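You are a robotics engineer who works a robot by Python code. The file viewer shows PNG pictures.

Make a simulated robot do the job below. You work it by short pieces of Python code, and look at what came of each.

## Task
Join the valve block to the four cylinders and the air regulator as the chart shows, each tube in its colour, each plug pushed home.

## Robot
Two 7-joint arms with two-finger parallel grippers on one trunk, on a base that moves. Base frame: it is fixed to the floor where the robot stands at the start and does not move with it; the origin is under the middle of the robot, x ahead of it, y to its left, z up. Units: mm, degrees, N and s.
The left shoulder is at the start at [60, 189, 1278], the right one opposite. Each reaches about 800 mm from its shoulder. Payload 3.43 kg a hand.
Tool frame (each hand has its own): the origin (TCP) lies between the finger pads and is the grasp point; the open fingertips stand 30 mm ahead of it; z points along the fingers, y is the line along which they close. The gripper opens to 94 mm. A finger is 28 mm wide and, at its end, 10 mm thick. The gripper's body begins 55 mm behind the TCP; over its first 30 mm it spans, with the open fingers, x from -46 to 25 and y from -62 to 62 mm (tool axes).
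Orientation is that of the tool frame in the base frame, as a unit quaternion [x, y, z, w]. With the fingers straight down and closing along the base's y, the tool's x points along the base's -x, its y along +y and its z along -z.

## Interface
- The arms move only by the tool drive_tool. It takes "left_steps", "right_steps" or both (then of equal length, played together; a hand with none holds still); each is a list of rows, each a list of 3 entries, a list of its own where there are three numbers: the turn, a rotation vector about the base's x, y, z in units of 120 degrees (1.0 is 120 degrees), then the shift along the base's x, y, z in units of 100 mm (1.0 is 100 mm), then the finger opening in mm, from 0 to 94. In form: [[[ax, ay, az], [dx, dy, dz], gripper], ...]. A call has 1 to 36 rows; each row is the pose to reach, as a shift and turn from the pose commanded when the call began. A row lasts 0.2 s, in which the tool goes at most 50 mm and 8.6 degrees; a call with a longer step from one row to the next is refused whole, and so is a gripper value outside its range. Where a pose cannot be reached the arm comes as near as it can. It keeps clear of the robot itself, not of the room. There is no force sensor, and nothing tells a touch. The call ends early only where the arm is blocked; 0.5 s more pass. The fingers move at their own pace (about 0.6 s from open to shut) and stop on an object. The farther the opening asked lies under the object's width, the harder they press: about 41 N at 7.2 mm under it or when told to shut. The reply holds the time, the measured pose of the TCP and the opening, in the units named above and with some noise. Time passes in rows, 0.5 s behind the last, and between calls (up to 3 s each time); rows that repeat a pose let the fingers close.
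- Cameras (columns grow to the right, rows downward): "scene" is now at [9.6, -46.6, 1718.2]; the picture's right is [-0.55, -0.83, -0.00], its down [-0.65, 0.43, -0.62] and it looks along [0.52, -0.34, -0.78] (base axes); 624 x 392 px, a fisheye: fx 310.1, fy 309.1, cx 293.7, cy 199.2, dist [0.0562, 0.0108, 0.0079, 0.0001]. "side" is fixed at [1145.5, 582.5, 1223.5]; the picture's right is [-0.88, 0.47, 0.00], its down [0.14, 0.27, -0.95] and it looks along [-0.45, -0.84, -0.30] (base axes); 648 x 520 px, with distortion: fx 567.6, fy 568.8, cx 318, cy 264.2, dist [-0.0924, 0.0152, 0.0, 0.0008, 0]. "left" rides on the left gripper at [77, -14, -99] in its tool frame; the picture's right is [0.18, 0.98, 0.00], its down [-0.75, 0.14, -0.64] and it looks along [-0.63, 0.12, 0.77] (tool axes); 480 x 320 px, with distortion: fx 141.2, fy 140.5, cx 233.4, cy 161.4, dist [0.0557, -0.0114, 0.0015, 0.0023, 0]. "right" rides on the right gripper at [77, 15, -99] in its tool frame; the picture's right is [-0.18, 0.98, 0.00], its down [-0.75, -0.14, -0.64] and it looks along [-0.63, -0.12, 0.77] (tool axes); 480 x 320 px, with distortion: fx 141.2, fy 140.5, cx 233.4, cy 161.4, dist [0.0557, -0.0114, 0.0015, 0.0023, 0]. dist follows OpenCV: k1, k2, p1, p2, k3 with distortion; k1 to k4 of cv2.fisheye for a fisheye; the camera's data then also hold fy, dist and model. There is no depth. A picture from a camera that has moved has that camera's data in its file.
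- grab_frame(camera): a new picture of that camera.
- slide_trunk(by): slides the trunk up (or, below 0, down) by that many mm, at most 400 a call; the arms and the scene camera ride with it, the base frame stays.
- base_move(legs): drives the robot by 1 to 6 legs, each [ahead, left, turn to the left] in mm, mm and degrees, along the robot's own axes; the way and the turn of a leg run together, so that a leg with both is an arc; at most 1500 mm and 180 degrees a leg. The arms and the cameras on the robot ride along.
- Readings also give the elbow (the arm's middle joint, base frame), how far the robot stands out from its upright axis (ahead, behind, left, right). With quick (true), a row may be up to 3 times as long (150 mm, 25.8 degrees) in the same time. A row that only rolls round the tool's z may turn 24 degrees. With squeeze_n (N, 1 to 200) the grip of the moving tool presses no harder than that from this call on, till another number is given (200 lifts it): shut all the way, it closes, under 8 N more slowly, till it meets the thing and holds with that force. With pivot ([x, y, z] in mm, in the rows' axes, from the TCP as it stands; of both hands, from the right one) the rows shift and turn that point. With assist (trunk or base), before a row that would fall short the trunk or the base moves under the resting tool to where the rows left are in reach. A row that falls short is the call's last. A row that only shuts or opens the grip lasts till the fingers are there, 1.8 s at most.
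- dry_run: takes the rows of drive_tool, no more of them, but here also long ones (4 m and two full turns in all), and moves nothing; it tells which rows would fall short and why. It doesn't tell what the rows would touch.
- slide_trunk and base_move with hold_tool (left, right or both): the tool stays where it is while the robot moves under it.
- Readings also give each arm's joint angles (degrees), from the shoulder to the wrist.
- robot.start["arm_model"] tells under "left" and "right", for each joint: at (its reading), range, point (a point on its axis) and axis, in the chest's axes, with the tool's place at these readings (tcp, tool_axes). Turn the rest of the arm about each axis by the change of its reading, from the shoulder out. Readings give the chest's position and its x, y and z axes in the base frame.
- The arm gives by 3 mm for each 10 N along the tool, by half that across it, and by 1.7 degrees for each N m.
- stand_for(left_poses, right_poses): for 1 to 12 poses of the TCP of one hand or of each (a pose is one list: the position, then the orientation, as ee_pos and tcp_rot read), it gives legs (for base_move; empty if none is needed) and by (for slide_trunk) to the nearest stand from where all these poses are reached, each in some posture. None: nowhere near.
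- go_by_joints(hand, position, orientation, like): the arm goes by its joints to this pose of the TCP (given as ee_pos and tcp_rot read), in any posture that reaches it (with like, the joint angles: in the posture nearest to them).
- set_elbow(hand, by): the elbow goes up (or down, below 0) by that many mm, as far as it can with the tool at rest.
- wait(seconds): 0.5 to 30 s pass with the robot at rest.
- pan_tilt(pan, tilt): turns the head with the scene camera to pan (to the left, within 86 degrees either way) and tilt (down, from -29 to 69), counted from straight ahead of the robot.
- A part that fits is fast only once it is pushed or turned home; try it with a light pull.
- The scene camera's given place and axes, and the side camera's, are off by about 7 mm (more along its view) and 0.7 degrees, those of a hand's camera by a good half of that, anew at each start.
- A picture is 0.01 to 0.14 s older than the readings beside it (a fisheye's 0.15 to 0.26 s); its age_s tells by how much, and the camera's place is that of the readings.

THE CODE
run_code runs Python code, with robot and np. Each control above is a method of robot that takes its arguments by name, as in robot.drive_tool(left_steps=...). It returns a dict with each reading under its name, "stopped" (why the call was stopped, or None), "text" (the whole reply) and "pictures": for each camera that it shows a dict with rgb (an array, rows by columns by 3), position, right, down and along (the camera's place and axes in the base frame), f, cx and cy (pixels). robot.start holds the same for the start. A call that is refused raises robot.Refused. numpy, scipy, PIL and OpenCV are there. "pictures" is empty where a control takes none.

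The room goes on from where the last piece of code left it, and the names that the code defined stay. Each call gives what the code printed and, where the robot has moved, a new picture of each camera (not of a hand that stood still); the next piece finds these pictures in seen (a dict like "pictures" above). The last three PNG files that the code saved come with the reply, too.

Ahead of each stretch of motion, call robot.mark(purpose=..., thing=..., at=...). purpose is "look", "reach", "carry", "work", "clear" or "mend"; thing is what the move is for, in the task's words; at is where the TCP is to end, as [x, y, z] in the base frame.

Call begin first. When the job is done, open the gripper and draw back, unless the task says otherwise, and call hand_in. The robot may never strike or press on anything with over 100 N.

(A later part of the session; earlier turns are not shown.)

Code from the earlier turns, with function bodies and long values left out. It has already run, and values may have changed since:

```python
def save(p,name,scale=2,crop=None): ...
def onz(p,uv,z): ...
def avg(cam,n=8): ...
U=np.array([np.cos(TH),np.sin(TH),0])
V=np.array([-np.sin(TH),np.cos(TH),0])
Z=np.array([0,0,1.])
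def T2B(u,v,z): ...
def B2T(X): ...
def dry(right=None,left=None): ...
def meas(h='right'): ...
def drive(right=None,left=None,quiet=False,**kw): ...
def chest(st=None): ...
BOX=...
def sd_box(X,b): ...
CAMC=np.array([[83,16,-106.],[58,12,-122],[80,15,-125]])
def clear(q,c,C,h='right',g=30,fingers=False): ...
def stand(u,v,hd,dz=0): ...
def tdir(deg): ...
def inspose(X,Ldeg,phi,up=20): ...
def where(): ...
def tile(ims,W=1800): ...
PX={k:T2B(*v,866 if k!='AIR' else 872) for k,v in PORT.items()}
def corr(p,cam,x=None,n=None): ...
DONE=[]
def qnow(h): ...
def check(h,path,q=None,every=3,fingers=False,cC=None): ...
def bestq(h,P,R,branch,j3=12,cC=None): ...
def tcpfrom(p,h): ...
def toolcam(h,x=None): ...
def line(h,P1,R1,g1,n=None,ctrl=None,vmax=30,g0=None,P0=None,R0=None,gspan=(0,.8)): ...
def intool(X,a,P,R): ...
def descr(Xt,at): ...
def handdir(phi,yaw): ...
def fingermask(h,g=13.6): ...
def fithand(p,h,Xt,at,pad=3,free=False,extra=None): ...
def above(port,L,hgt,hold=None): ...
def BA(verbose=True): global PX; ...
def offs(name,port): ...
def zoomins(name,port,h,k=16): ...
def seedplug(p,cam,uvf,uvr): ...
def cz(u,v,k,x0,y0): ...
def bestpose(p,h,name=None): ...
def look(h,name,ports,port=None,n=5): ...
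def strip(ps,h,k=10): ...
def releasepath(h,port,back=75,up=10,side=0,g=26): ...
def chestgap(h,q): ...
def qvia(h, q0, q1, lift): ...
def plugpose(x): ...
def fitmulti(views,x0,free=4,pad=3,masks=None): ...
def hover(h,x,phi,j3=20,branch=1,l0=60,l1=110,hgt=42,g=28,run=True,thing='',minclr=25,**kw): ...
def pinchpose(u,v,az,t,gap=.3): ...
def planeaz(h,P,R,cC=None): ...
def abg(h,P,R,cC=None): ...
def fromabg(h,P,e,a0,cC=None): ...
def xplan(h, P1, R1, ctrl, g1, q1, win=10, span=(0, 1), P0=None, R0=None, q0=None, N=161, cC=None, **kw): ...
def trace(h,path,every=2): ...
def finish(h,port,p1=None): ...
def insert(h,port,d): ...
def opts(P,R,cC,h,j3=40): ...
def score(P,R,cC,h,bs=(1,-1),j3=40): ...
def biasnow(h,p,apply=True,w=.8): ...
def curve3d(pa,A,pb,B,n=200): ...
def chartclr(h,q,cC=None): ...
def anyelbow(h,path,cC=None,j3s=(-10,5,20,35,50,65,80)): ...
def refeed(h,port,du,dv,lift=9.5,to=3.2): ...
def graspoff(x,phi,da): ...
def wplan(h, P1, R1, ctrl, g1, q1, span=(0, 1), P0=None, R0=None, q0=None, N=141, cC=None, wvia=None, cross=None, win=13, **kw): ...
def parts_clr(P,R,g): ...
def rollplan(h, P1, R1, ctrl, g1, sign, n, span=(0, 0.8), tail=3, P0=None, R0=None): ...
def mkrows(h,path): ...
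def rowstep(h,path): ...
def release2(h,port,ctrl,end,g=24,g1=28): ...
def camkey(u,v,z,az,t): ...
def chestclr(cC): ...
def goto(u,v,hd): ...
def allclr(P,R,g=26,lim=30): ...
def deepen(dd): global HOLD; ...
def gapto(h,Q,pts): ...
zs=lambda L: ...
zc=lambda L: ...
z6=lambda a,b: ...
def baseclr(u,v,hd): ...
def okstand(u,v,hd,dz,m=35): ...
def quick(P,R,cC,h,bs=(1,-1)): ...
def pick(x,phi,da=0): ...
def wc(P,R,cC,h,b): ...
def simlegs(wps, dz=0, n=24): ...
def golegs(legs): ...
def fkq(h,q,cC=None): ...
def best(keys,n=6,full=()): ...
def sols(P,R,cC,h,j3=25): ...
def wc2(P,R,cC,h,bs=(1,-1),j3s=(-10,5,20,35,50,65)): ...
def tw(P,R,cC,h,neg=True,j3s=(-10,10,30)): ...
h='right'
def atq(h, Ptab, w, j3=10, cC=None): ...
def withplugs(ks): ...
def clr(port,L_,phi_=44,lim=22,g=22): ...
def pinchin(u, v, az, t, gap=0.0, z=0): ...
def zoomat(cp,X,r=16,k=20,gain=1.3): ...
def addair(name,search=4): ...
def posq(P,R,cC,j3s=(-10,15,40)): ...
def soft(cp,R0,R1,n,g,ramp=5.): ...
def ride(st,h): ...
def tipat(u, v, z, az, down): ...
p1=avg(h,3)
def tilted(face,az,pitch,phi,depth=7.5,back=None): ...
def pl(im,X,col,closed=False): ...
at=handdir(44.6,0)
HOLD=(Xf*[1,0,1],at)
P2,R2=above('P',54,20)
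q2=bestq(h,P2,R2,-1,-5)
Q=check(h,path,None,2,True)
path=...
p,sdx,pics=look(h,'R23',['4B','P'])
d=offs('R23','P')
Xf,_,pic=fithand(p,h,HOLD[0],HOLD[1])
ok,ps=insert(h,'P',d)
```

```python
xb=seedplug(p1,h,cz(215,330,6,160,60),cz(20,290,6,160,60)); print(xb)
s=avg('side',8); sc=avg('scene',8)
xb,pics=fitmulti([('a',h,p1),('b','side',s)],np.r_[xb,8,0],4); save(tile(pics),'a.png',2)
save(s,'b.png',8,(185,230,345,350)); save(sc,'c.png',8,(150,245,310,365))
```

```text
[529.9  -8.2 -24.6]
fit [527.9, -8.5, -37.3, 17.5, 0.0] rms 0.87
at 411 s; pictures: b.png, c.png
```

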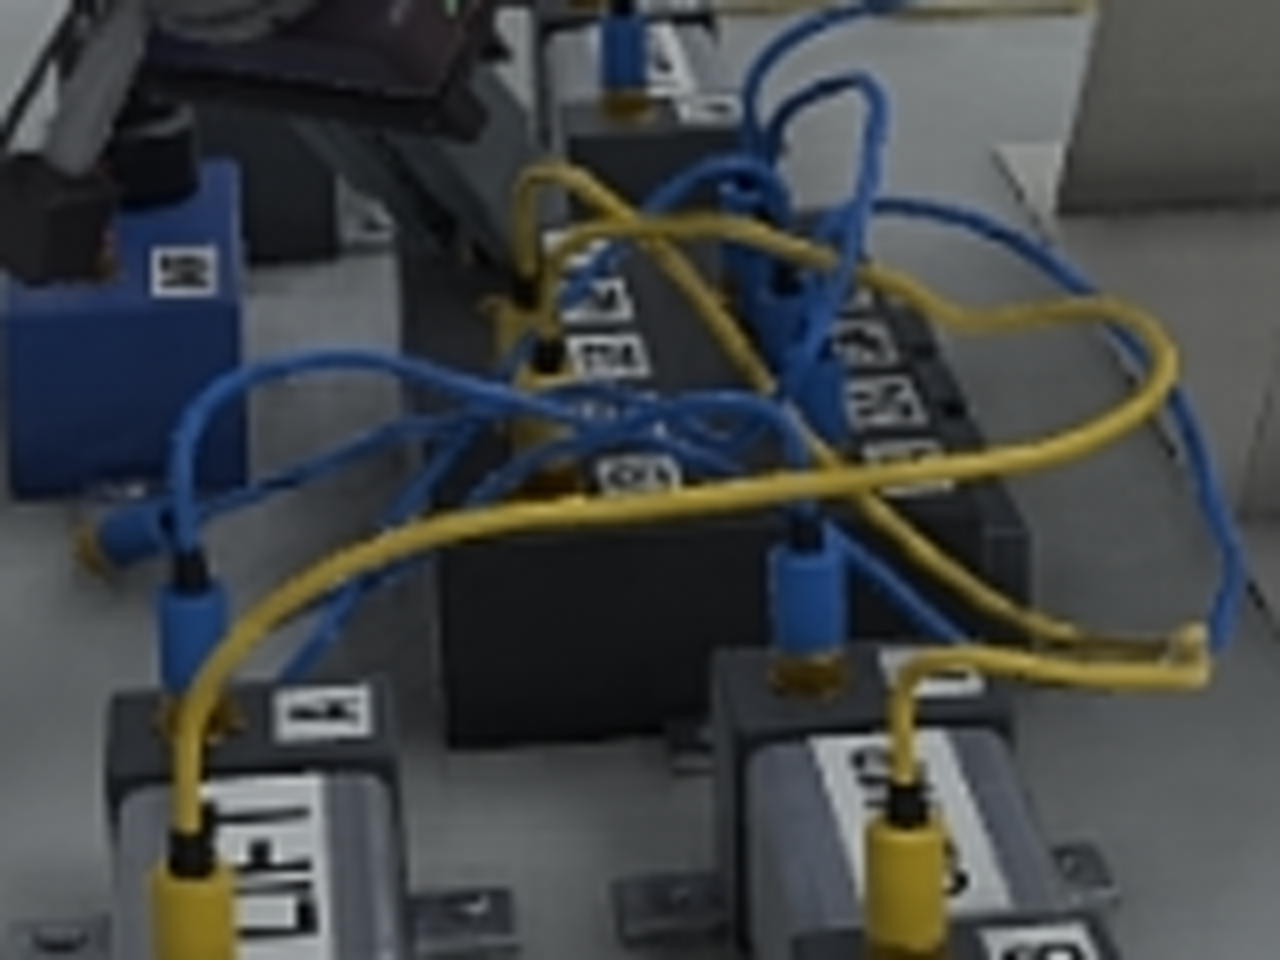

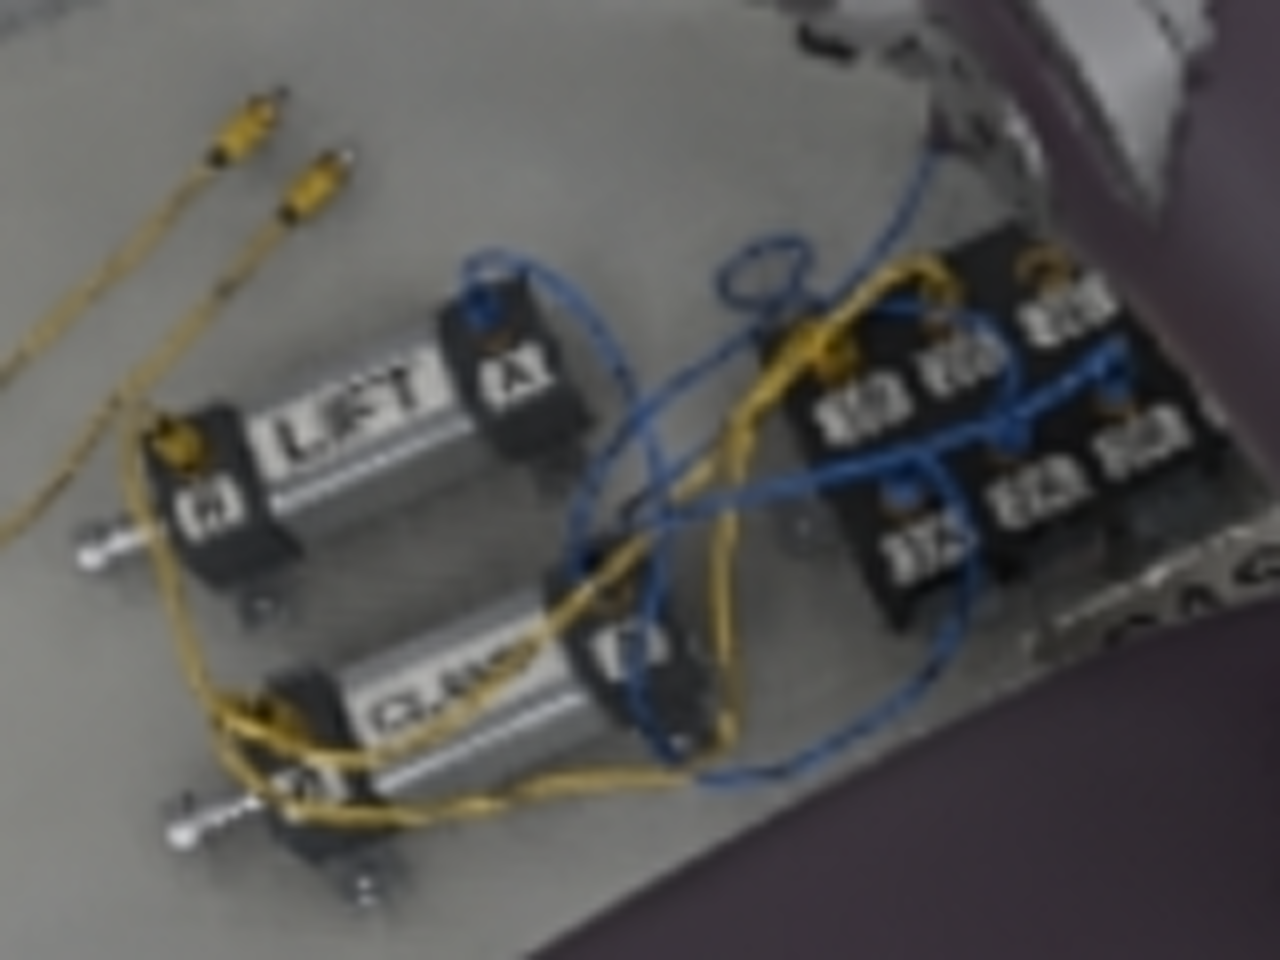

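```python
cs=corr(s,'side'); cc=corr(sc,'scene'); TUB={}
for nm,A,B in [('2B',[(525,270),(525,200),(550,170),(600,200),(660,255),(720,325),(770,390)],[(940,310),(945,280),(915,262),(860,295),(800,350),(750,410),(700,470)]),
 ('1B',[(545,335),(550,270),(590,232),(700,222),(800,255),(900,290)],[(830,350),(810,338),(780,365),(740,420),(730,500),(720,600)]),
 ('2A',[(785,260),(770,185),(720,165),(650,205),(570,295),(490,385),(400,520),(300,660)],[(1010,420),(1015,370),(990,325),(940,308),(860,305),(800,305),(740,305),(720,280)]),
 ('free',[(190,515),(300,470),(400,430),(500,405),(600,395),(680,415),(730,435)],[(935,160),(905,220),(860,270),(810,320),(760,390),(700,455),(640,505)]),
 ('3A',[(775,170),(800,110),(865,75),(875,160),(850,240),(820,320),(790,390),(740,432)],[(1115,365),(1125,340),(1060,385),(960,440),(860,470),(760,495),(680,512),(630,520)])]:
    c3=curve3d(cc,[cz(*b,8,150,245) for b in B],cs,[cz(*a,8,185,230) for a in A]); TUB[nm]=c3[:,:3]; print(nm,c3.round(0).astype(int).tolist())
def dense(C,n=8): return np.vstack([np.linspace(a,b,n) for a,b in zip(C[:-1],C[1:])])
def tubegap(P,R,pts):
    X=(np.array([T2B(*k) for k in pts])-P)@R; return round(float(sd_box(X,(-46,30,-50,50,-140,-55)).min()))
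withplugs(['P']); BOX['air']=(488,549,-184,-61,819.7,870); BOX['knob']=(501,533.5,-177,-145,870,922)
for az in (-37,-50,-60,-70):
  for phi in (46,50):
    c=np.array([527.9,-8.5])-13*np.array([np.cos(np.radians(-37)),np.sin(np.radians(-37))]); f=c+13*np.array([np.cos(np.radians(az)),np.sin(np.radians(az))])
    P,R=tilted((*f,826.7),az,17.5,phi); print(az,phi,{k:float(v) for k,v in allclr(P,R,24,25).items()},{k:tubegap(P,R,dense(v)) for k,v in TUB.items()},sols(P,R,chest(),h,-10))
```

```text
2B [[404, 50, 922, 0], [412, 44, 928, 0], [424, 50, 928, 0], [417, 75, 939, 0], [408, 103, 937, 0], [397, 128, 931, 0], [388, 154, 923, 0]]
1B [[405, 93, 932, 0], [412, 98, 932, 0], [406, 112, 937, 0], [390, 133, 944, 0], [367, 149, 938, 0], [338, 167, 930, -19]]
2A [[360, 45, 905, -5], [370, 37, 925, 1], [390, 37, 923, 0], [412, 47, 905, 0], [433, 73, 893, 0], [451, 92, 875, 0], [470, 112, 857, 0], [488, 114, 849, 8]]
free [[499, 13, 844, 0], [471, 38, 863, 0], [452, 65, 879, 0], [437, 92, 892, 0], [414, 121, 903, 0], [399, 151, 908, 0], [390, 179, 912, -3]]
3A [[351, 6, 935, 0], [362, -4, 923, 3], [351, 28, 942, 0], [347, 68, 947, 0], [352, 104, 950, 0], [374, 138, 910, 0], [378, 166, 921, 0], [382, 184, 923, 0]]
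-37 46 {'table': 6.1, 'valve': 21.1, 'plug2B': 8.5} {'2B': 7, '1B': 39, '2A': 24, 'free': 15, '3A': 49} [-5, 91, -12, 109, -142, 32, 11] tw -131 c9plug2B g162 | [-5, 91, -12, 109, 38, -32, -169] tw -131 c9plug2B g162
-37 50 {'table': 6.5, 'valve': 23.7, 'plug2B': 12.5} {'2B': 16, '1B': 49, '2A': 31, 'free': 20, '3A': 56} [-3, 90, -12, 108, -143, 27, 9] tw -134 c13plug2B g167 | [-3, 90, -12, 108, 37, -27, -171] tw -134 c13plug2B g167
-50 46 {'table': 6.1, 'valve': 21.5, 'plug2B': 17.4} {'2B': 2, '1B': 39, '2A': 17, 'free': 15, '3A': 60} [-7, 91, -12, 105, -124, 28, 7] tw -117 c18plug2B g158 | [-7, 64, 44, 68, 70, -25, 171] tw 241 c18plug2B g149
-50 50 {'table': 6.5, 'valve': 23.7, 'plug2B': 21.2} {'2B': 10, '1B': 48, '2A': 23, 'free': 20, '3A': 66} [-5, 90, -12, 104, -124, 24, 5] tw -119 c22plug2B g164 | [-5, 66, 36, 74, 68, -21, 171] tw 239 c21plug2B g158
-60 46 {'table': 6.1, 'valve': 23.4, 'plug2B': 12.8} {'2B': 4, '1B': 34, '2A': 15, 'free': 14, '3A': 70} [-8, 91, -12, 101, -107, 27, 0] tw -106 c13plug2B g156 | [-8, 71, 28, 76, 81, -26, 171] tw 252 c13plug2B g154
-60 50 {'table': 6.5, 'plug2B': 18.1} {'2B': 6, '1B': 44, '2A': 20, 'free': 19, '3A': 77} [-6, 90, -12, 101, -107, 22, -2] tw -109 c19plug2B g161 | [-6, 74, 20, 82, 79, -22, 171] tw 250 c19plug2B g161
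-70 46 {'table': 6.1, 'plug2B': 16.1} {'2B': 19, '1B': 30, '2A': 16, 'free': 11, '3A': 80} [-9, 92, -12, 97, -89, 26, -8] tw -97 c16plug2B g153 | [-9, 90, -8, 95, 91, -26, 172] tw 262 c16plug2B g154
-70 50 {'table': 6.5, 'plug2B': 18.5} {'2B': 20, '1B': 38, '2A': 20, 'free': 17, '3A': 87} [-6, 90, -12, 98, -89, 22, -10] tw -99 c19plug2B g159 | [-6, 90, -12, 98, 91, -22, 170] tw 260 c19plug2B g159
at 411 s; pictures: none, as the robot has not moved
```

```python
def bluepick(az,phi,x=None):
    x=xb if x is None else x
    c=np.array(x[:2])-13*np.array([np.cos(np.radians(x[2])),np.sin(np.radians(x[2]))]); f=c+13*np.array([np.cos(np.radians(az)),np.sin(np.radians(az))])
    return tilted((*f,826.5),az,x[3],phi)
for L in (10,20,30,40,50): print(L,clr('SA',L,47,30))
for st in [(42,90,5,41),(42,50,5,41),(42,10,5,41),(20,0,18,41),(-10,-30,30,41),(0,20,26,41)]:
    cC=stand(*st); print(st,okstand(*st),round(chestclr(cC)),np.round(baseclr(*st[:3])),'shoulder',B2T(cC[0]+cC[1]@[58.3,-187.4,0]).round(0))
    for az in (-45,-55): print('   pick',az,sols(*bluepick(az,47),cC,h,-10))
    for L in (25,35,45): print('   SA',L,sols(*inspose(PX['SA'],L,47,-5),cC,h,-10))
```

```text
10 {'table': 27, 'Sfeet': 21}
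20 {'table': 27, 'air': 29, 'knob': 19, 'Sfeet': 21}
30 {'table': 27, 'air': 27, 'knob': 7, 'Sfeet': 21}
40 {'table': 27, 'air': 27, 'knob': -4, 'Sfeet': 21}
50 {'table': 27, 'air': 26, 'knob': -14, 'Sfeet': 21}
(42, 90, 5, 41) True 40 [189.  33.] shoulder [ 116.  -92. 1320.]
   pick -45 [-21, 91, -12, 98, -104, 25, -6] tw -109 c15plug2B g131 | [-21, 81, 8, 87, 78, -25, 172] tw 250 c14plug2B g134
   pick -55 [-22, 92, -12, 94, -85, 25, -14] tw -99 c19plug2B g128 | [-22, 92, -12, 94, 95, -25, 166] tw 260 c19plug2B g128
   SA 25 --
   SA 35 --
   SA 45 [11, 117, -12, 29, 145, -82, -34] tw 110 c-8knob g129
(42, 50, 5, 41) True 40 [229.  33.] shoulder [ 116. -132. 1320.]
   pick -45 [-26, 92, -12, 93, -89, 25, -16] tw -105 c15plug2B g118 | [-26, 92, -12, 93, 91, -25, 164] tw 254 c14plug2B g118
   pick -55 [-27, 93, -12, 89, -72, 27, -24] tw -95 c19plug2B g115 | [-27, 93, -12, 89, 108, -27, 156] tw 264 c19plug2B g115
   SA 25 --
   SA 35 --
   SA 45 [6, 115, -12, 33, 148, -82, -30] tw 117 c-8knob g127
(42, 10, 5, 41) True 40 [268.  33.] shoulder [ 116. -172. 1320.]
   pick -45 [-31, 93, -12, 87, -75, 26, -27] tw -101 c14plug2B g105 | [-31, 93, -12, 87, 105, -26, 153] tw 258 c14plug2B g105
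   pick -55 [-31, 94, -12, 82, -60, 30, -33] tw -92 c19plug2B g101 | [-31, 94, -12, 82, 120, -30, 147] tw 267 c19plug2B g101
   SA 25 --
   SA 35 --
   SA 45 [2, 115, -12, 32, 151, -84, -28] tw 122 c-8knob g121
(20, 0, 18, 41) True 44 [233.  27.] shoulder [ 133. -160. 1320.]
   pick -45 [-18, 92, -12, 93, -84, 25, -17] tw -100 c15plug2B g135 | [-18, 92, -12, 93, 96, -25, 163] tw 259 c15plug2B g135
   pick -55 [-18, 93, -12, 88, -67, 28, -24] tw -91 c19plug2B g132 | [-18, 93, -12, 88, 113, -28, 156] tw 268 c19plug2B g132
   SA 25 --
   SA 35 [19, 117, -12, 29, 155, -88, -25] tw 129 c2knob g130
   SA 45 [16, 109, -12, 48, 149, -75, -24] tw 125 c-8knob g148
(-10, -30, 30, 41) True 38 [223.  29.] shoulder [ 134. -163. 1320.]
   pick -45 [-7, 92, -12, 93, -83, 25, -17] tw -99 c15plug2B g155 | [-7, 92, -12, 93, 97, -25, 163] tw 260 c15plug2B g155
   pick -55 [-7, 93, -12, 88, -66, 28, -24] tw -90 c19plug2B g153 | [-7, 93, -12, 88, 114, -28, 156] tw 269 c19plug2B g153
   SA 25 --
   SA 35 [30, 116, -12, 30, 155, -87, -24] tw 130 c2knob g120
   SA 45 [28, 109, -12, 49, 149, -75, -23] tw 125 c-8knob g136
(0, 20, 26, 41) True 42 [180.  28.] shoulder [ 135. -123. 1320.]
   pick -45 [-6, 91, -12, 98, -98, 25, -5] tw -103 c15plug2B g159 | [-6, 79, 12, 85, 85, -25, 171] tw 255 c15plug2B g161
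   pick -55 [-6, 92, -12, 94, -80, 26, -14] tw -94 c19plug2B g157 | [-6, 92, -12, 94, 100, -26, 166] tw 265 c19plug2B g157
   SA 25 --
   SA 35 [31, 117, -12, 27, 152, -87, -28] tw 123 c2knob g117
   SA 45 [28, 108, -12, 49, 146, -74, -26] tw 120 c-8knob g136
at 411 s; pictures: none, as the robot has not moved
```

```python
for st in [(42,-60,5,41),(42,-100,5,41),(42,-140,5,41)]:
    cC=stand(*st); print(st,okstand(*st),round(chestclr(cC)),np.round(baseclr(*st[:3])))
    for L in (-55,-70,-85): print('   SA',L,clr('SA',L,47),sols(*inspose(PX['SA'],L,47,-5),cC,h,-10))
    for az in (160,175): print('   yel',az,sols(*pick(np.array([85,-513,az,0,0]),46),cC,h,-10))
phi=48; Pg,Rg=bluepick(-47,phi); Ph=Pg+45*Z-4*tdir(-47); q1=bestq(h,Ph,Rg,1,-8); print(q1.round(0),B2T(Ph))
P0,Rc,_=releasepath(h,'P'); t=B2T(P0-Rc[:,2]*90); print(t)
path=[(P0,Rc,24)]+wplan(h,Ph,Rg,[tuple(t),(520,10,1050),(560,10,1020),(520,10,990)],24,q1,span=(.1,.95),wvia=[(-10,112,-30,-10),(-10,70,-18,-8),(-10,45,-12,-6),(-10,35,12,-4),(-10,10,19,-2),(-10,-60,22,3)],wmax=7.6,P0=P0,R0=Rc,g0=24)
Q=check(h,path,None,3,True)
for P,R,g in path[::3]: print(B2T(P+30*R[:,2]).round(0),'cam',B2T(P+R@CAMC[0]).round(0),np.round([R[:,2]@U,R[:,2]@V,R[2,2]],2),min(tubegap(P,R,dense(v)) for v in TUB.values()))
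```

```text
(42, -60, 5, 41) True 40 [226.  33.]
   SA -55 {'Sfeet': 21} --
   SA -70 {'Sfeet': 21} [28, 107, -12, 53, -146, -72, 24] tw -122 c8Scyl g139
   SA -85 {'Sfeet': 21, 'Srod': 17} [32, 102, -12, 70, -134, -60, 20] tw -113 c-1Scyl g147
   yel 160 [73, 99, -12, 92, -47, 45, -1] tw -48 c51table g138 | [73, 75, 40, 56, 138, -50, 172] tw 309 c51table g126
   yel 175 [68, 99, -12, 100, -65, 41, 9] tw -56 c51table g138 | [68, 99, -12, 100, 115, -41, -171] tw -56 c51table g138
(42, -100, 5, 41) True 40 [186.  33.]
   SA -55 {'Sfeet': 21} [20, 112, -12, 41, -151, -80, 25] tw -126 c25Scyl g138
   SA -70 {'Sfeet': 21} [24, 104, -12, 61, -141, -66, 23] tw -118 c8Scyl g148
   SA -85 {'Sfeet': 21, 'Srod': 17} [27, 100, -12, 76, -128, -56, 18] tw -110 c-1Scyl g155
   yel 160 [70, 99, -12, 100, -51, 39, 8] tw -43 c51table g138 | [70, 64, 68, 38, 141, -52, 171] tw 311 c51table g106
   yel 175 [65, 99, -12, 107, -69, 37, 19] tw -50 c51table g138 | [65, 99, -12, 107, 111, -37, -161] tw -50 c51table g138
(42, -140, 5, 41) True 40 [146.  33.]
   SA -55 {'Sfeet': 21} [15, 109, -12, 47, -148, -75, 25] tw -122 c25Scyl g148
   SA -70 {'Sfeet': 21} [19, 103, -12, 66, -137, -63, 22] tw -114 c8Scyl g156
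   SA -85 {'Sfeet': 21, 'Srod': 17} [22, 99, -12, 80, 58, 53, -165] tw -106 c-1Scyl g161 | [22, 99, -12, 80, -122, -53, 15] tw -106 c-1Scyl g161
   yel 160 [67, 99, -12, 107, -55, 34, 17] tw -38 c51table g137 | [67, 99, -12, 107, 125, -34, -163] tw -38 c51table g137
   yel 175 [60, 100, -12, 113, -74, 34, 30] tw -43 c51table g136 | [60, 100, -12, 113, 106, -34, -150] tw -43 c51table g136
[  -6.   80.   -8.  112. -128.   27.    7.] [507.3  10.4 904.2]
[474.2 -17.4 967.3]
0 [437. -69. 903.] [ -1  90  -9  88 138 -52 -10] e 0.000 clr 2 valve
3 [464. -38. 948.] [ -6  80  -9  98 133 -46 -10] e 0.000 clr 36 plugP
6 [481. -23. 973.] [ -6  70  -7 110 115 -32 -10] e 0.000 clr 60 plugAIR
9 [495. -13. 990.] [ -4  64  -5 117  92 -23  -9] e 0.000 clr 79 plugAIR
12 [ 506.   -6. 1001.] [ -1  59  -3 119  66 -17  -8] e 0.000 clr 85 plugAIR
15 [ 516.   -0. 1008.] [  4  56  -1 117  42  -5  -6] e 0.000 clr 91 plugAIR
18 [ 523.    4. 1009.] [  9  63 -12 112  26  16  -3] e 0.000 clr 95 plugAIR
21 [ 527.    6. 1008.] [  6  65 -13 109   5  19  -2] e 0.000 clr 97 plugAIR
24 [ 529.    7. 1004.] [  2  66 -13 108 -15  20   0] e 0.000 clr 94 plugAIR
27 [529.   8. 999.] [ -1  67 -12 108 -36  21   1] e 0.000 clr 91 plugAIR
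30 [529.   9. 991.] [ -4  68 -11 109 -56  22   3] e 0.000 clr 89 plugAIR
33 [526.  10. 980.] [ -6  69  -9 111 -77  23   4] e 0.000 clr 85 plugAIR
36 [522.  10. 964.] [ -7  70  -7 112 -99  24   5] e 0.000 clr 72 plugAIR
39 [514.  10. 935.] [  -6   73   -4  112 -122   26    7] e 0.000 clr 57 valve
41 [507.  10. 904.] [  -6   77   -3  109 -128   26    7] e 0.000 clr 38 valve
rows 42 min clr 2 plugP at 1 max e 0.000 max dq [ 3.  4.  8.  5.  9. 10.  2.] steps 31.4 7.4
[425. -86. 882.] cam [528.  30. 920.] [-0.4 -0.6 -0.7] 34
[456. -55. 925.] cam [534.  75. 978.] [-0.2 -0.6 -0.8] 48
[480. -38. 947.] cam [ 508.   99. 1025.] [-0.  -0.5 -0.9] 78
[499. -25. 962.] cam [ 477.  105. 1053.] [ 0.1 -0.4 -0.9] 103
[513. -13. 972.] cam [ 449.   93. 1074.] [ 0.2 -0.2 -0.9] 124
[523.  -2. 978.] cam [ 438.   67. 1095.] [ 0.2 -0.1 -1. ] 142
[524.   7. 979.] cam [ 451.   41. 1118.] [ 0.   0.1 -1. ] 158
[526.   7. 978.] cam [ 446.   24. 1115.] [-0.  0. -1.] 153
[528.   4. 975.] cam [ 446.    8. 1112.] [-0.  -0.1 -1. ] 138
[530.   2. 970.] cam [ 452.   -8. 1109.] [ 0.  -0.2 -1. ] 128
[531.   0. 963.] cam [ 465.  -21. 1107.] [ 0.1 -0.3 -0.9] 117
[531.  -1. 952.] cam [ 482.  -28. 1102.] [ 0.1 -0.4 -0.9] 90
[528.  -1. 937.] cam [ 500.  -29. 1092.] [ 0.2 -0.4 -0.9] 63
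[522.   1. 908.] cam [ 516.  -25. 1066.] [ 0.3 -0.3 -0.9] 42
at 411 s; pictures: none, as the robot has not moved
```

```python
robot.mark(purpose='clear',thing='red plug in P',at=path[8][0].round(0).tolist())
A_,B_=path[:21],path[21:]
print(rowstep(h,A_),dry(**{h:A_})['text'][:80])
r=drive(**{h:A_}); DONE.append('P') if 'P' not in DONE else None; D0=list(DONE)
pm=avg(h,3)
print(rowstep(h,B_)); t_=dry(**{h:B_})['text']; print(t_[:200])
if t_.startswith('every') and qnow(h)[5]>0:
    robot.mark(purpose='reach',thing='loose blue plug, for STOP A',at=Ph.round(0).tolist())
    r=drive(**{h:B_}); p=avg(h,4); s=avg('side',4); save(p,'b.png',3)
save(pm,'a.png',3)
```

```text
8.282591156287733 every row is in reach
right T [ 526.1    3.9 1008.3] err(uvz) [0.53, -1.27, -0.2] ang 0.60 w 24.0 q [7.0, 62.8, -9.6, 109.0, 10.2, 18.4, -1.0] chest z 1320.3
7.484445888282823
every row is in reach
right T [507.8  10.  903. ] err(uvz) [0.5, -0.45, -1.25] ang 0.27 w 24.0 q [-6.2, 70.6, 10.9, 100.8, -125.9, 25.6, 4.6] chest z 1320.3
at 420 s; pictures: scene, right, side, b.png, a.png
```

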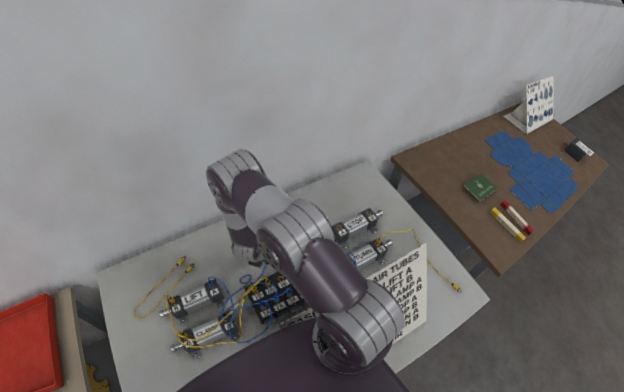

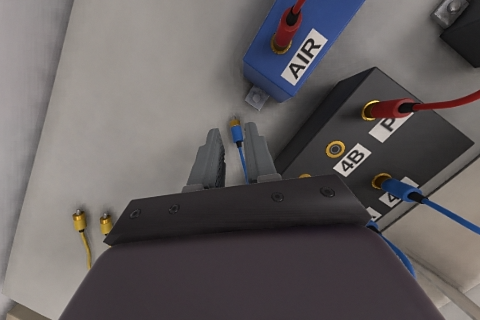

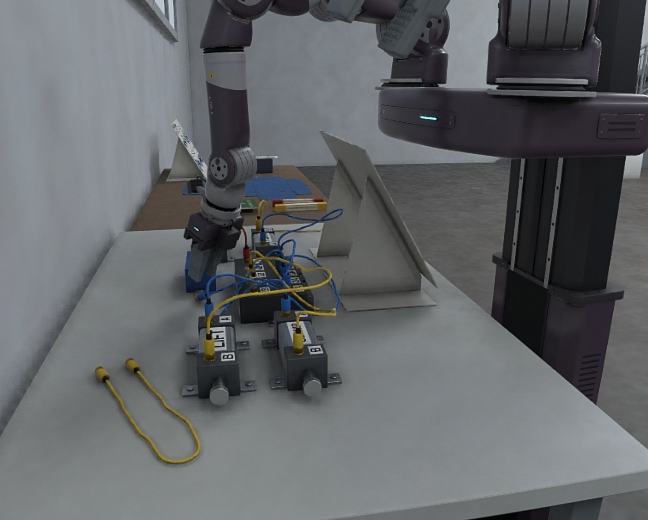

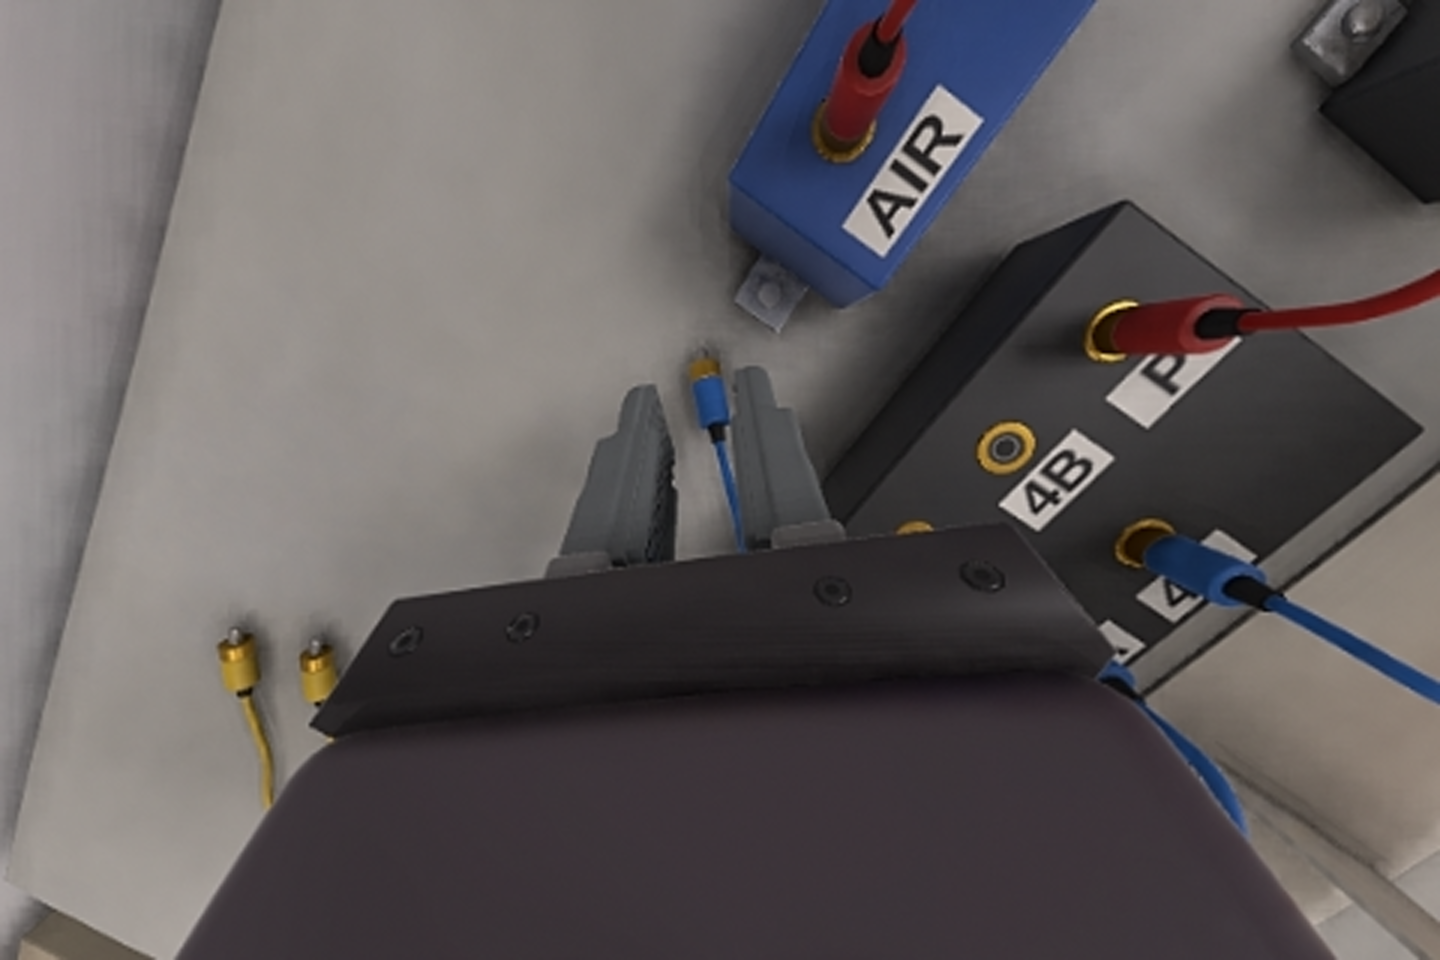

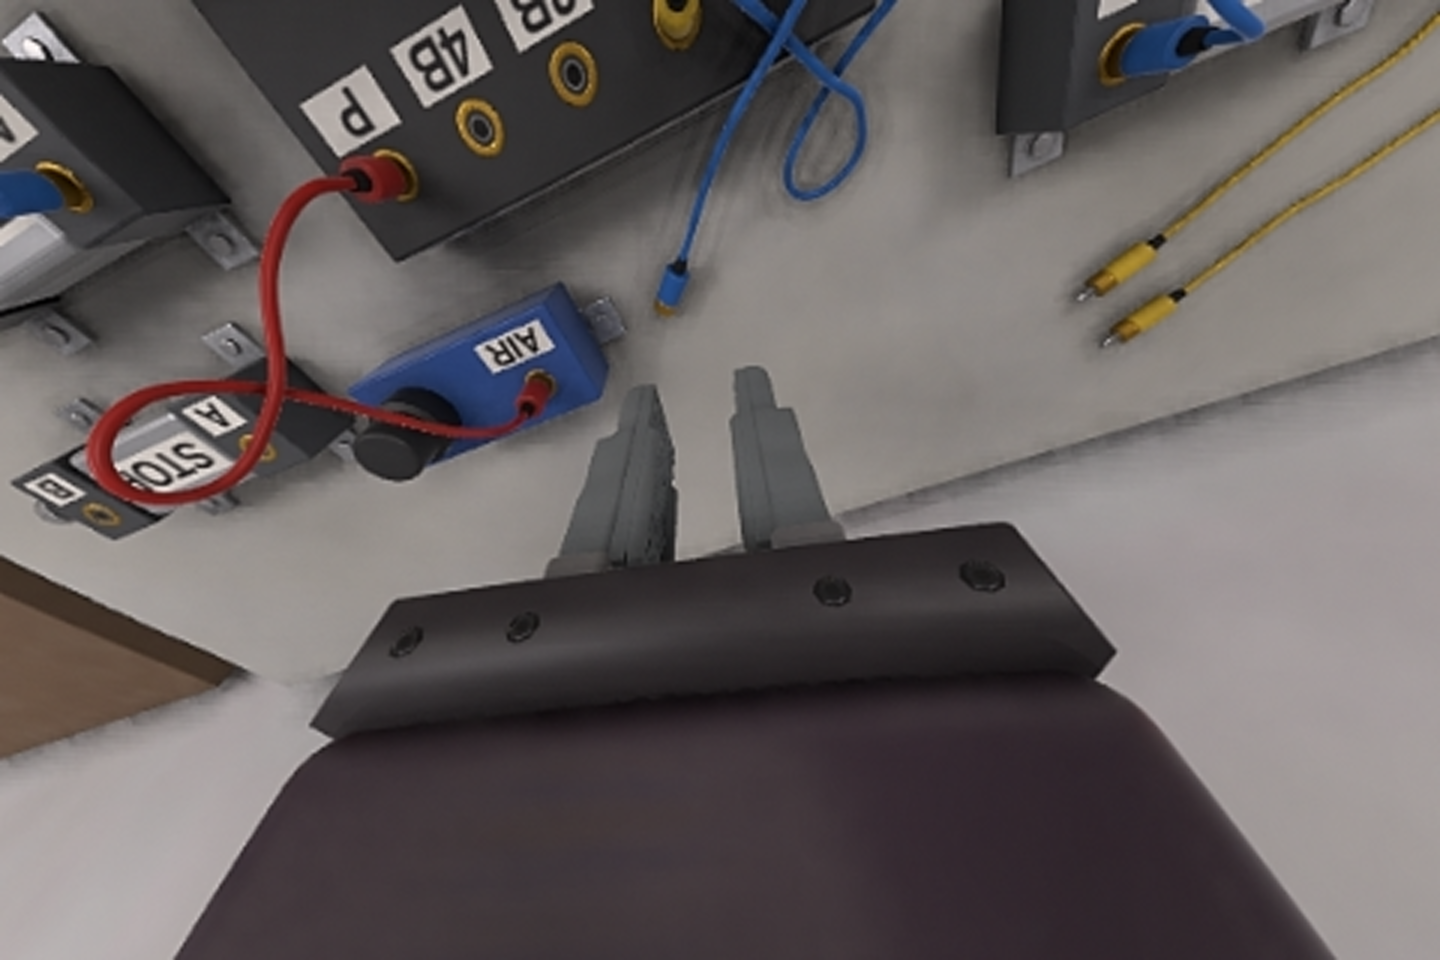

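```python
xb,pics=fitmulti([('a',h,p),('b',h,pm),('c',h,p1)],xb,4); xb5,_=fitmulti([('a',h,p),('b',h,pm),('c',h,p1)],xb,5); save(tile(pics),'a.png',1)
biasnow(h,p)
Pg,Rg=bluepick(-44,47); print(B2T(Pg+30*Rg[:,2]),{k:float(v) for k,v in allclr(Pg,Rg,24,25).items()},{k:tubegap(Pg,Rg,dense(v)) for k,v in TUB.items()})
for nm,a,b in [('Y2n',(1093,288),(1150,248)),('Y2f',(1118,335),(1172,298))]:
    x_=seedplug(pm,h,cz(*a,3,0,0),cz(*b,3,0,0)); x_,_=fitmulti([('b',h,pm),('a',h,p)],np.r_[x_,0,0],3); print(nm)
save(s,'b.png',8,(160,190,300,310))
```

```text
fit [527.2, -8.4, -41.3, 22.3, 0.0] rms 1.03
fit [526.6, -8.6, -42.3, 24.1, -1.0] rms 1.01
bias cam [0.78, 1.61, -0.79] meas [0.5, -0.45, -1.25] ang 0.17 0.27
[518.9  -1.2 833. ] {'table': 8.0, 'plug2B': 19.3} {'2B': 18, '1B': 55, '2A': 32, 'free': 25, '3A': 65}
fit [624.3, 240.5, -61.9, 0.0, 0.0] rms 1.03
Y2n
fit [665.2, 261.0, -63.0, 0.0, 0.0] rms 1.02
Y2f
at 420 s; pictures: a.png, b.png
```

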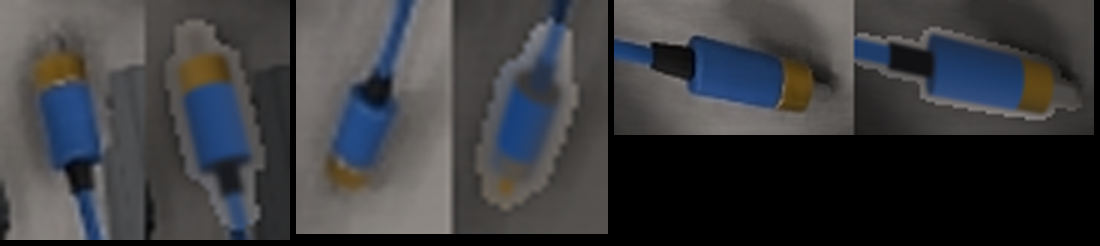

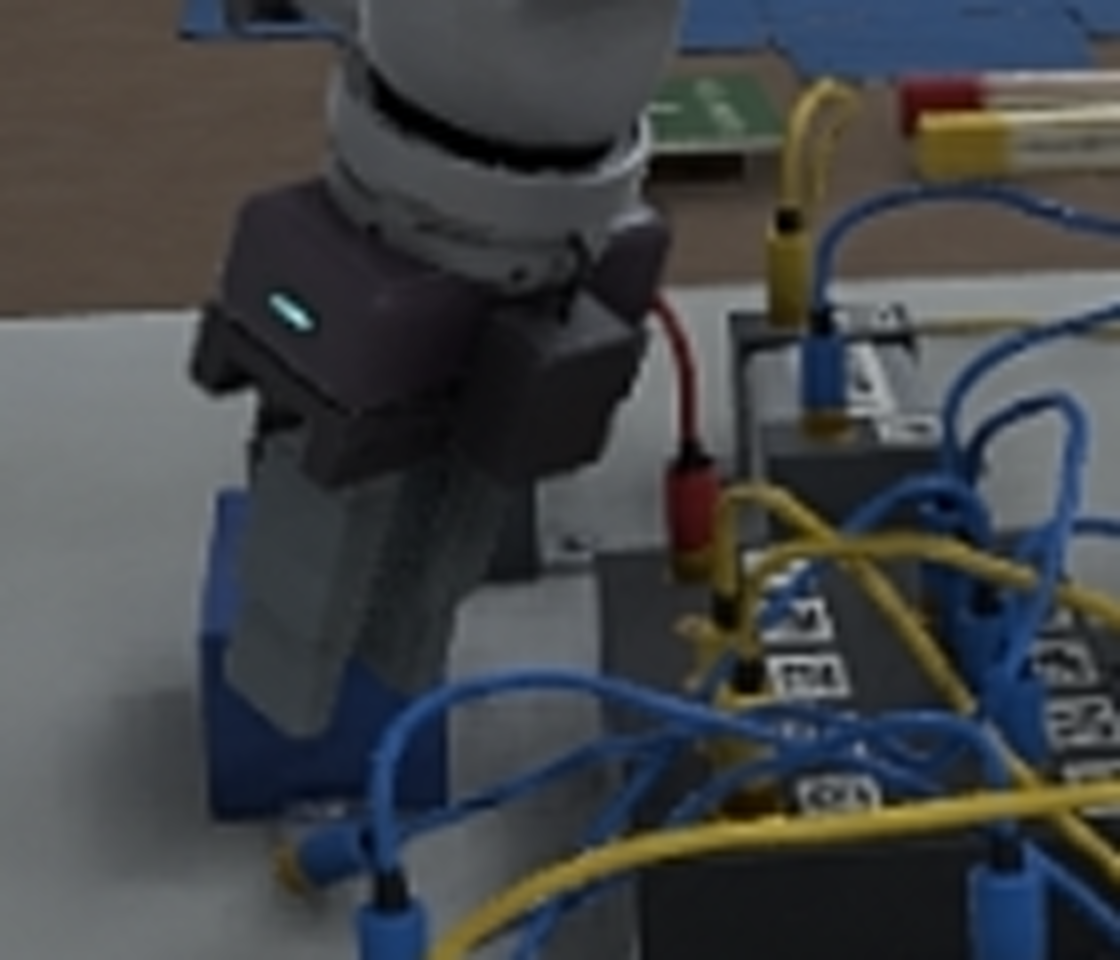

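```python
xb=np.array([527.1,-8.4,-41.5,22.6,-.3])
Pg,Rg=bluepick(-42,45); print({k:float(v) for k,v in allclr(Pg,Rg,24,25).items()},{k:tubegap(Pg,Rg,dense(v)) for k,v in TUB.items()})
path=line(h,Pg,Rg,24,n=4,ctrl=[Pg+18*Z])+[(Pg,Rg,0)]
robot.mark(purpose='reach',thing='loose blue plug, for STOP A',at=Pg.round(0).tolist())
r=drive(**{h:path}); p=avg(h,6); s=avg('side',6); Pt,Rt=bestpose(p,h)
X,a=plugpose(xb); Xt,at=intool(X,a,Pt,Rt); print('from table',descr(Xt,at))
at=handdir(np.degrees(np.arctan2(at[0],at[2])),0); Xf,_,pic=fithand(p,h,Xt*[1,0,1],at); HOLD=(Xf*[1,0,1],at)
save(pic,'a.png',1); save(s,'b.png',8,(160,210,300,320))
```

```text
{'table': 7.9, 'plug2B': 16.2} {'2B': 15, '1B': 51, '2A': 30, 'free': 22, '3A': 61}
right T [510.    4.9 861.9] err(uvz) [-0.68, -1.26, 0.92] ang 0.40 w 11.9 q [-3.6, 76.8, 12.8, 93.4, -135.2, 24.5, 6.1] chest z 1320.3
from table face [6.61, -0.32, 40.8] phi 45.0 yaw -0.1 depth 6.7 foot s -22.0 front corner s -2.6
in hand face [8.01, -0.62, 42.2] phi 45.0 yaw 0.0 depth 6.7 foot s -24.0 front corner s -4.6 x [1.98, -0.62] e 3.7
at 422 s; pictures: scene, right, side, a.png, b.png
```

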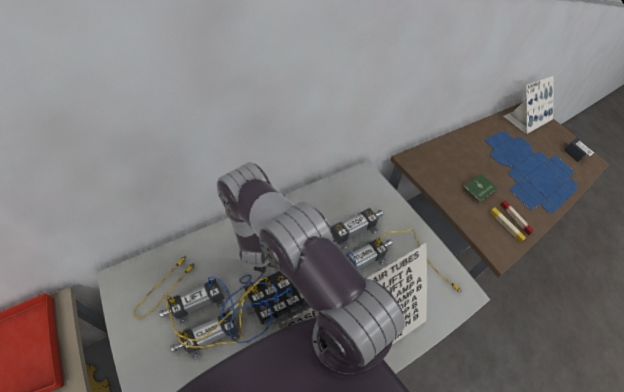

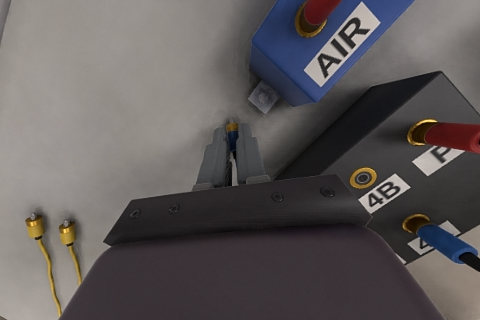

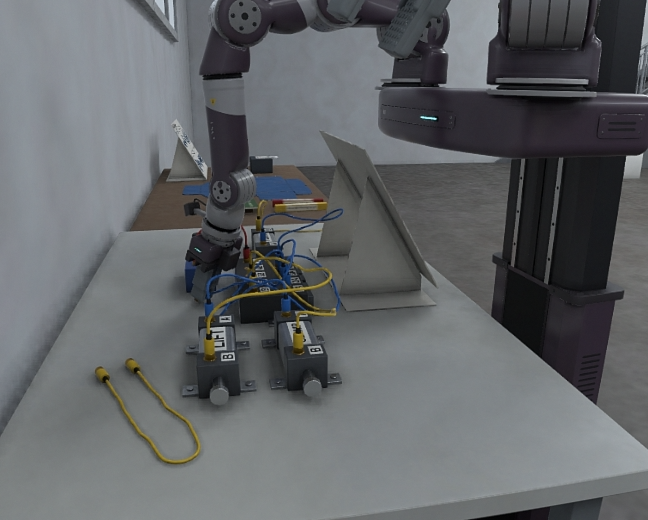

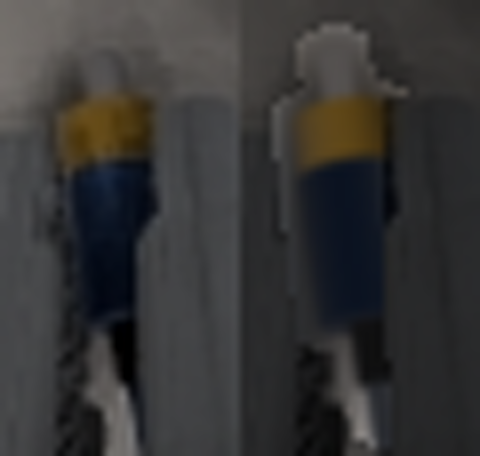

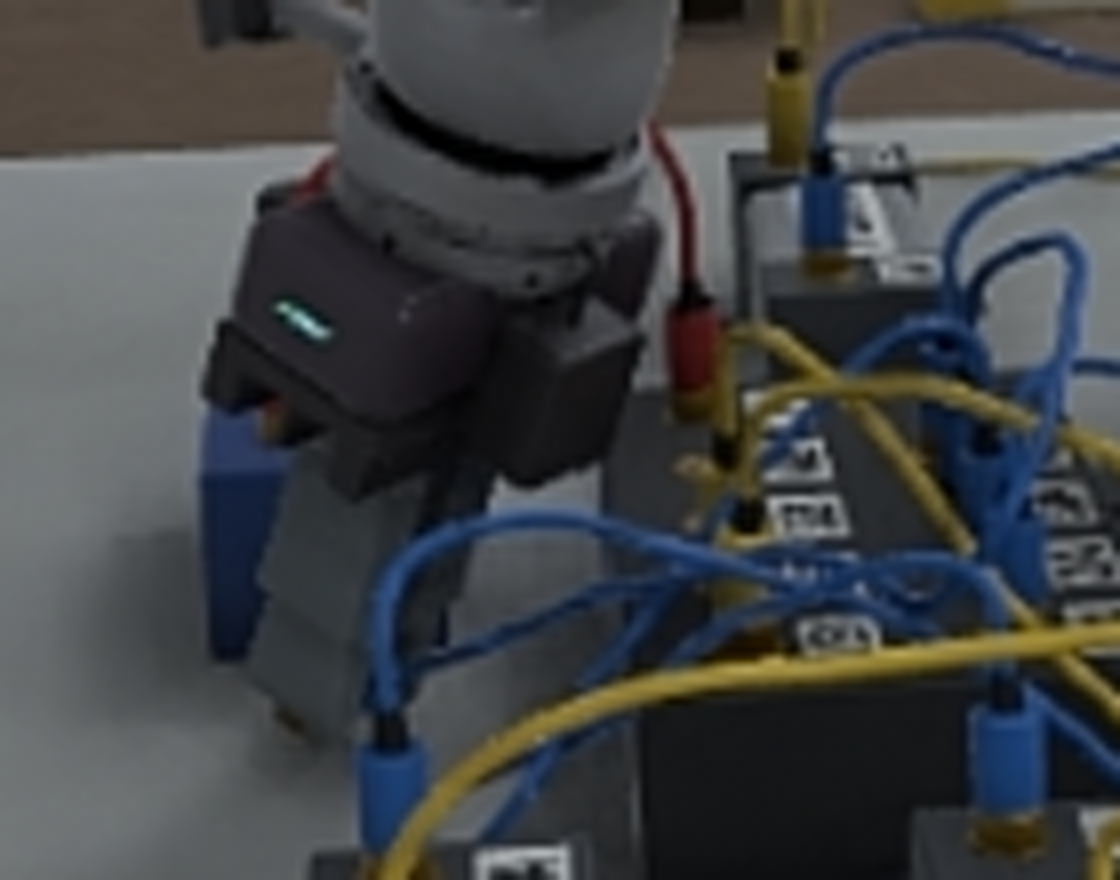

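```python
p=avg(h,10); Pt,Rt=bestpose(p,h); print(B2T(Pt).round(2),B2T(tcpfrom(p,h)[0]).round(2),B2T(meas(h)[0]).round(2))
oc=np.array(toolcam(h)['position']); ray=(Xf-oc); k_=(826.3-(Pt+Rt@oc)[2])/(Rt@ray)[2]; X2=oc+k_*ray; print(descr(X2,at))
Xf2,_,pic=fithand(p,h,X2*[1,0,1],at); HOLD=(Xf2*[1,0,1],at)
xx,pics=fitmulti([('a',h,p)],[528,-9,-42,22.6,-.4],4,masks={'a':fingermask(h)})
ST2=(42,-130,5,41); cN=stand(*ST2)
for L in (-50,-58,-65): print(L,clr('SA',L,45,30),sols(*above('SA',L,-3),cN,h,-10))
cpm=corr(pm,h); cs=corr(s,'side')
Ared=[cz(*a,3,0,0) for a in [(345,182),(290,215),(272,290),(275,390),(250,460),(170,500),(100,450),(140,395),(270,390),(400,420),(480,432),(522,415)]]
for z_ in (950,980,1000): print(z_,B2T(onz(cpm,Ared,z_))[:,:2].round(0).astype(int).tolist())
```

```text
[510.6   5.7 861.7] [511.    6.1 861.6] [510.    4.9 861.9]
face [8.24, -0.57, 41.7] phi 45.0 yaw 0.0 depth 7.3 foot s -23.8 front corner s -4.4
in hand face [8.27, -0.59, 41.72] phi 45.0 yaw 0.0 depth 7.3 foot s -23.8 front corner s -4.5 x [0.04, -0.59] e 3.7
fit [528.6, -9.7, -42.9, 21.8, -0.4] rms 0.78
-50 {'table': 28, 'Sfeet': 22} [15, 103, -12, 55, -152, -74, 22] tw -129 c54Scyl g161
-58 {'table': 28, 'Sfeet': 22} [17, 100, -12, 63, -147, -68, 23] tw -124 c51Scyl g165
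-65 {'table': 28, 'Sfeet': 22} [18, 98, -12, 70, -141, -63, 22] tw -119 c39Scyl g167
950 [[432, -66], [432, -87], [445, -110], [470, -141], [489, -178], [491, -225], [464, -222], [454, -184], [469, -143], [497, -111], [513, -87], [513, -67]]
980 [[437, -48], [437, -65], [447, -85], [468, -110], [483, -140], [484, -178], [463, -175], [455, -145], [467, -111], [489, -85], [502, -66], [502, -49]]
1000 [[440, -37], [440, -51], [449, -68], [466, -89], [479, -114], [480, -146], [462, -144], [455, -118], [466, -90], [484, -68], [495, -52], [495, -38]]
at 422 s; pictures: none, as the robot has not moved
```

```python
for tgt,w in [((415,15,1085),(-135,25,0)),((420,15,1085),(-150,30,5)),((430,20,1100),(-150,25,5))]:
    P1,R1,q1=atq(h,tgt,w,5); a=R1@HOLD[1]; print(q1.round(0),'plug',np.round([a@U,a@V,a[2]],2),'z',np.round([R1[:,2]@U,R1[:,2]@V,R1[2,2]],2),clear(q1,*chest(),h),chestgap(h,q1))
P1,R1,q1=atq(h,(420,15,1085),(-148,28,5),5)
path=wplan(h,P1,R1,[(512,8,960),(495,20,1075)],0,q1,span=(.2,1),wmax=7.6)
Q=check(h,path,None,2,True); print(dry(**{h:path})['text'][:200], min(chestgap(h,q) for q in Q),rowstep(h,path)); anyelbow(h,path[-2:])
print([min(tubegap(P,R,dense(v)) for k,v in TUB.items() if k!='free') for P,R,g in path])
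```

```text
[  -8.   36.    5.  143. -135.   25.    0.] plug [ 0.8 -0.5 -0.4] z [ 0.3 -0.2 -0.9] (np.float64(122.38600726568501), 'chart') 133.99965795469734
[  -6.   37.    5.  145. -150.   30.    5.] plug [ 0.9 -0.4 -0.3] z [ 0.4 -0.2 -0.9] (np.float64(119.68901578114884), 'chart') 126.24174564618397
[  -5.   33.    5.  144. -150.   25.    5.] plug [ 0.8 -0.4 -0.4] z [ 0.4 -0.1 -0.9] (np.float64(134.54566259327655), 'chart') 141.6260566521472
0 [511.   6. 873.] [  -4   75   12   95 -134   24    5] e 0.000 clr 20 table
2 [507.   9. 938.] [  -4   63   13  106 -134   24    5] e 0.000 clr 61 valve
4 [ 493.   13. 1008.] [  -5   49   14  118 -138   25    5] e 0.000 clr 94 plug2B
6 [ 457.   16. 1069.] [  -6   35   15  131 -144   26    4] e 0.000 clr 134 plug2B
8 [ 420.   15. 1085.] [  -6   30   16  138 -146   27    3] e 0.000 clr 122 chart
rows 9 min clr 20 table at 0 max e 0.000 max dq [0. 7. 1. 7. 3. 1. 1.] steps 36.0 3.8
every row is in reach 130.37070577086078 3.7829380145177267
chart/wall clr by elbow {5: 116, 20: 116, 35: 116, 50: 116, 65: 116, 80: 116}
[20, 30, 50, 78, 106, 134, 160, 170, 170]
at 422 s; pictures: scene, side
```

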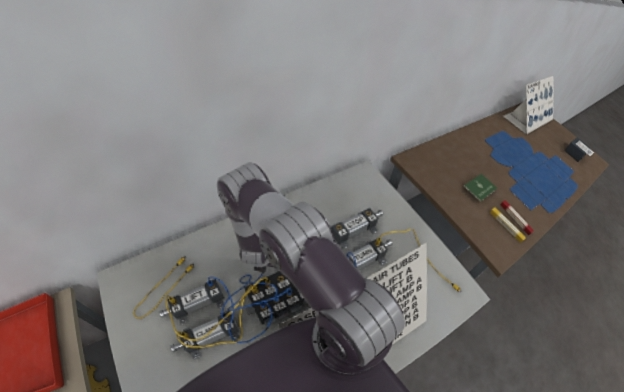

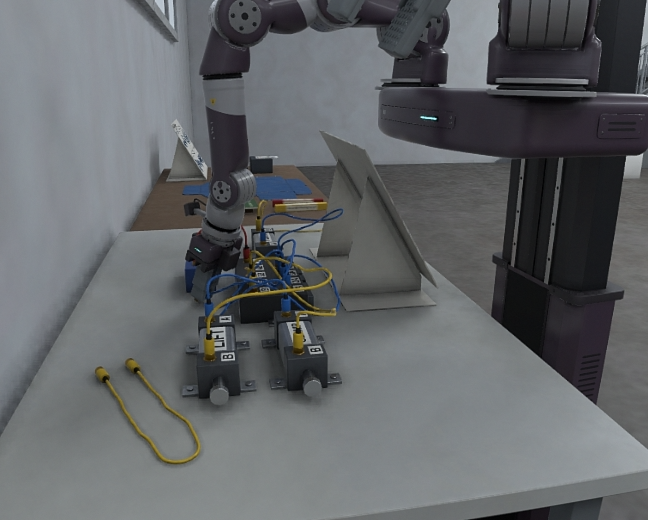

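```python
robot.mark(purpose='carry',thing='blue plug to STOP A',at=above('SA',-56,20)[0].round(0).tolist())
r=drive(**{h:path}); s=avg('side',4); sc=avg('scene',4); p=avg(h,3)
save(s,'a.png',6,(170,130,370,340)); save(sc,'b.png',7,(170,230,330,360))
```

```text
right T [ 419.4   14.5 1085.3] err(uvz) [-0.67, -0.44, 0.32] ang 0.52 w 11.9 q [-5.8, 26.9, 19.5, 136.7, -146.3, 25.7, 2.5] chest z 1321.6
at 426 s; pictures: scene, right, side, a.png, b.png
```

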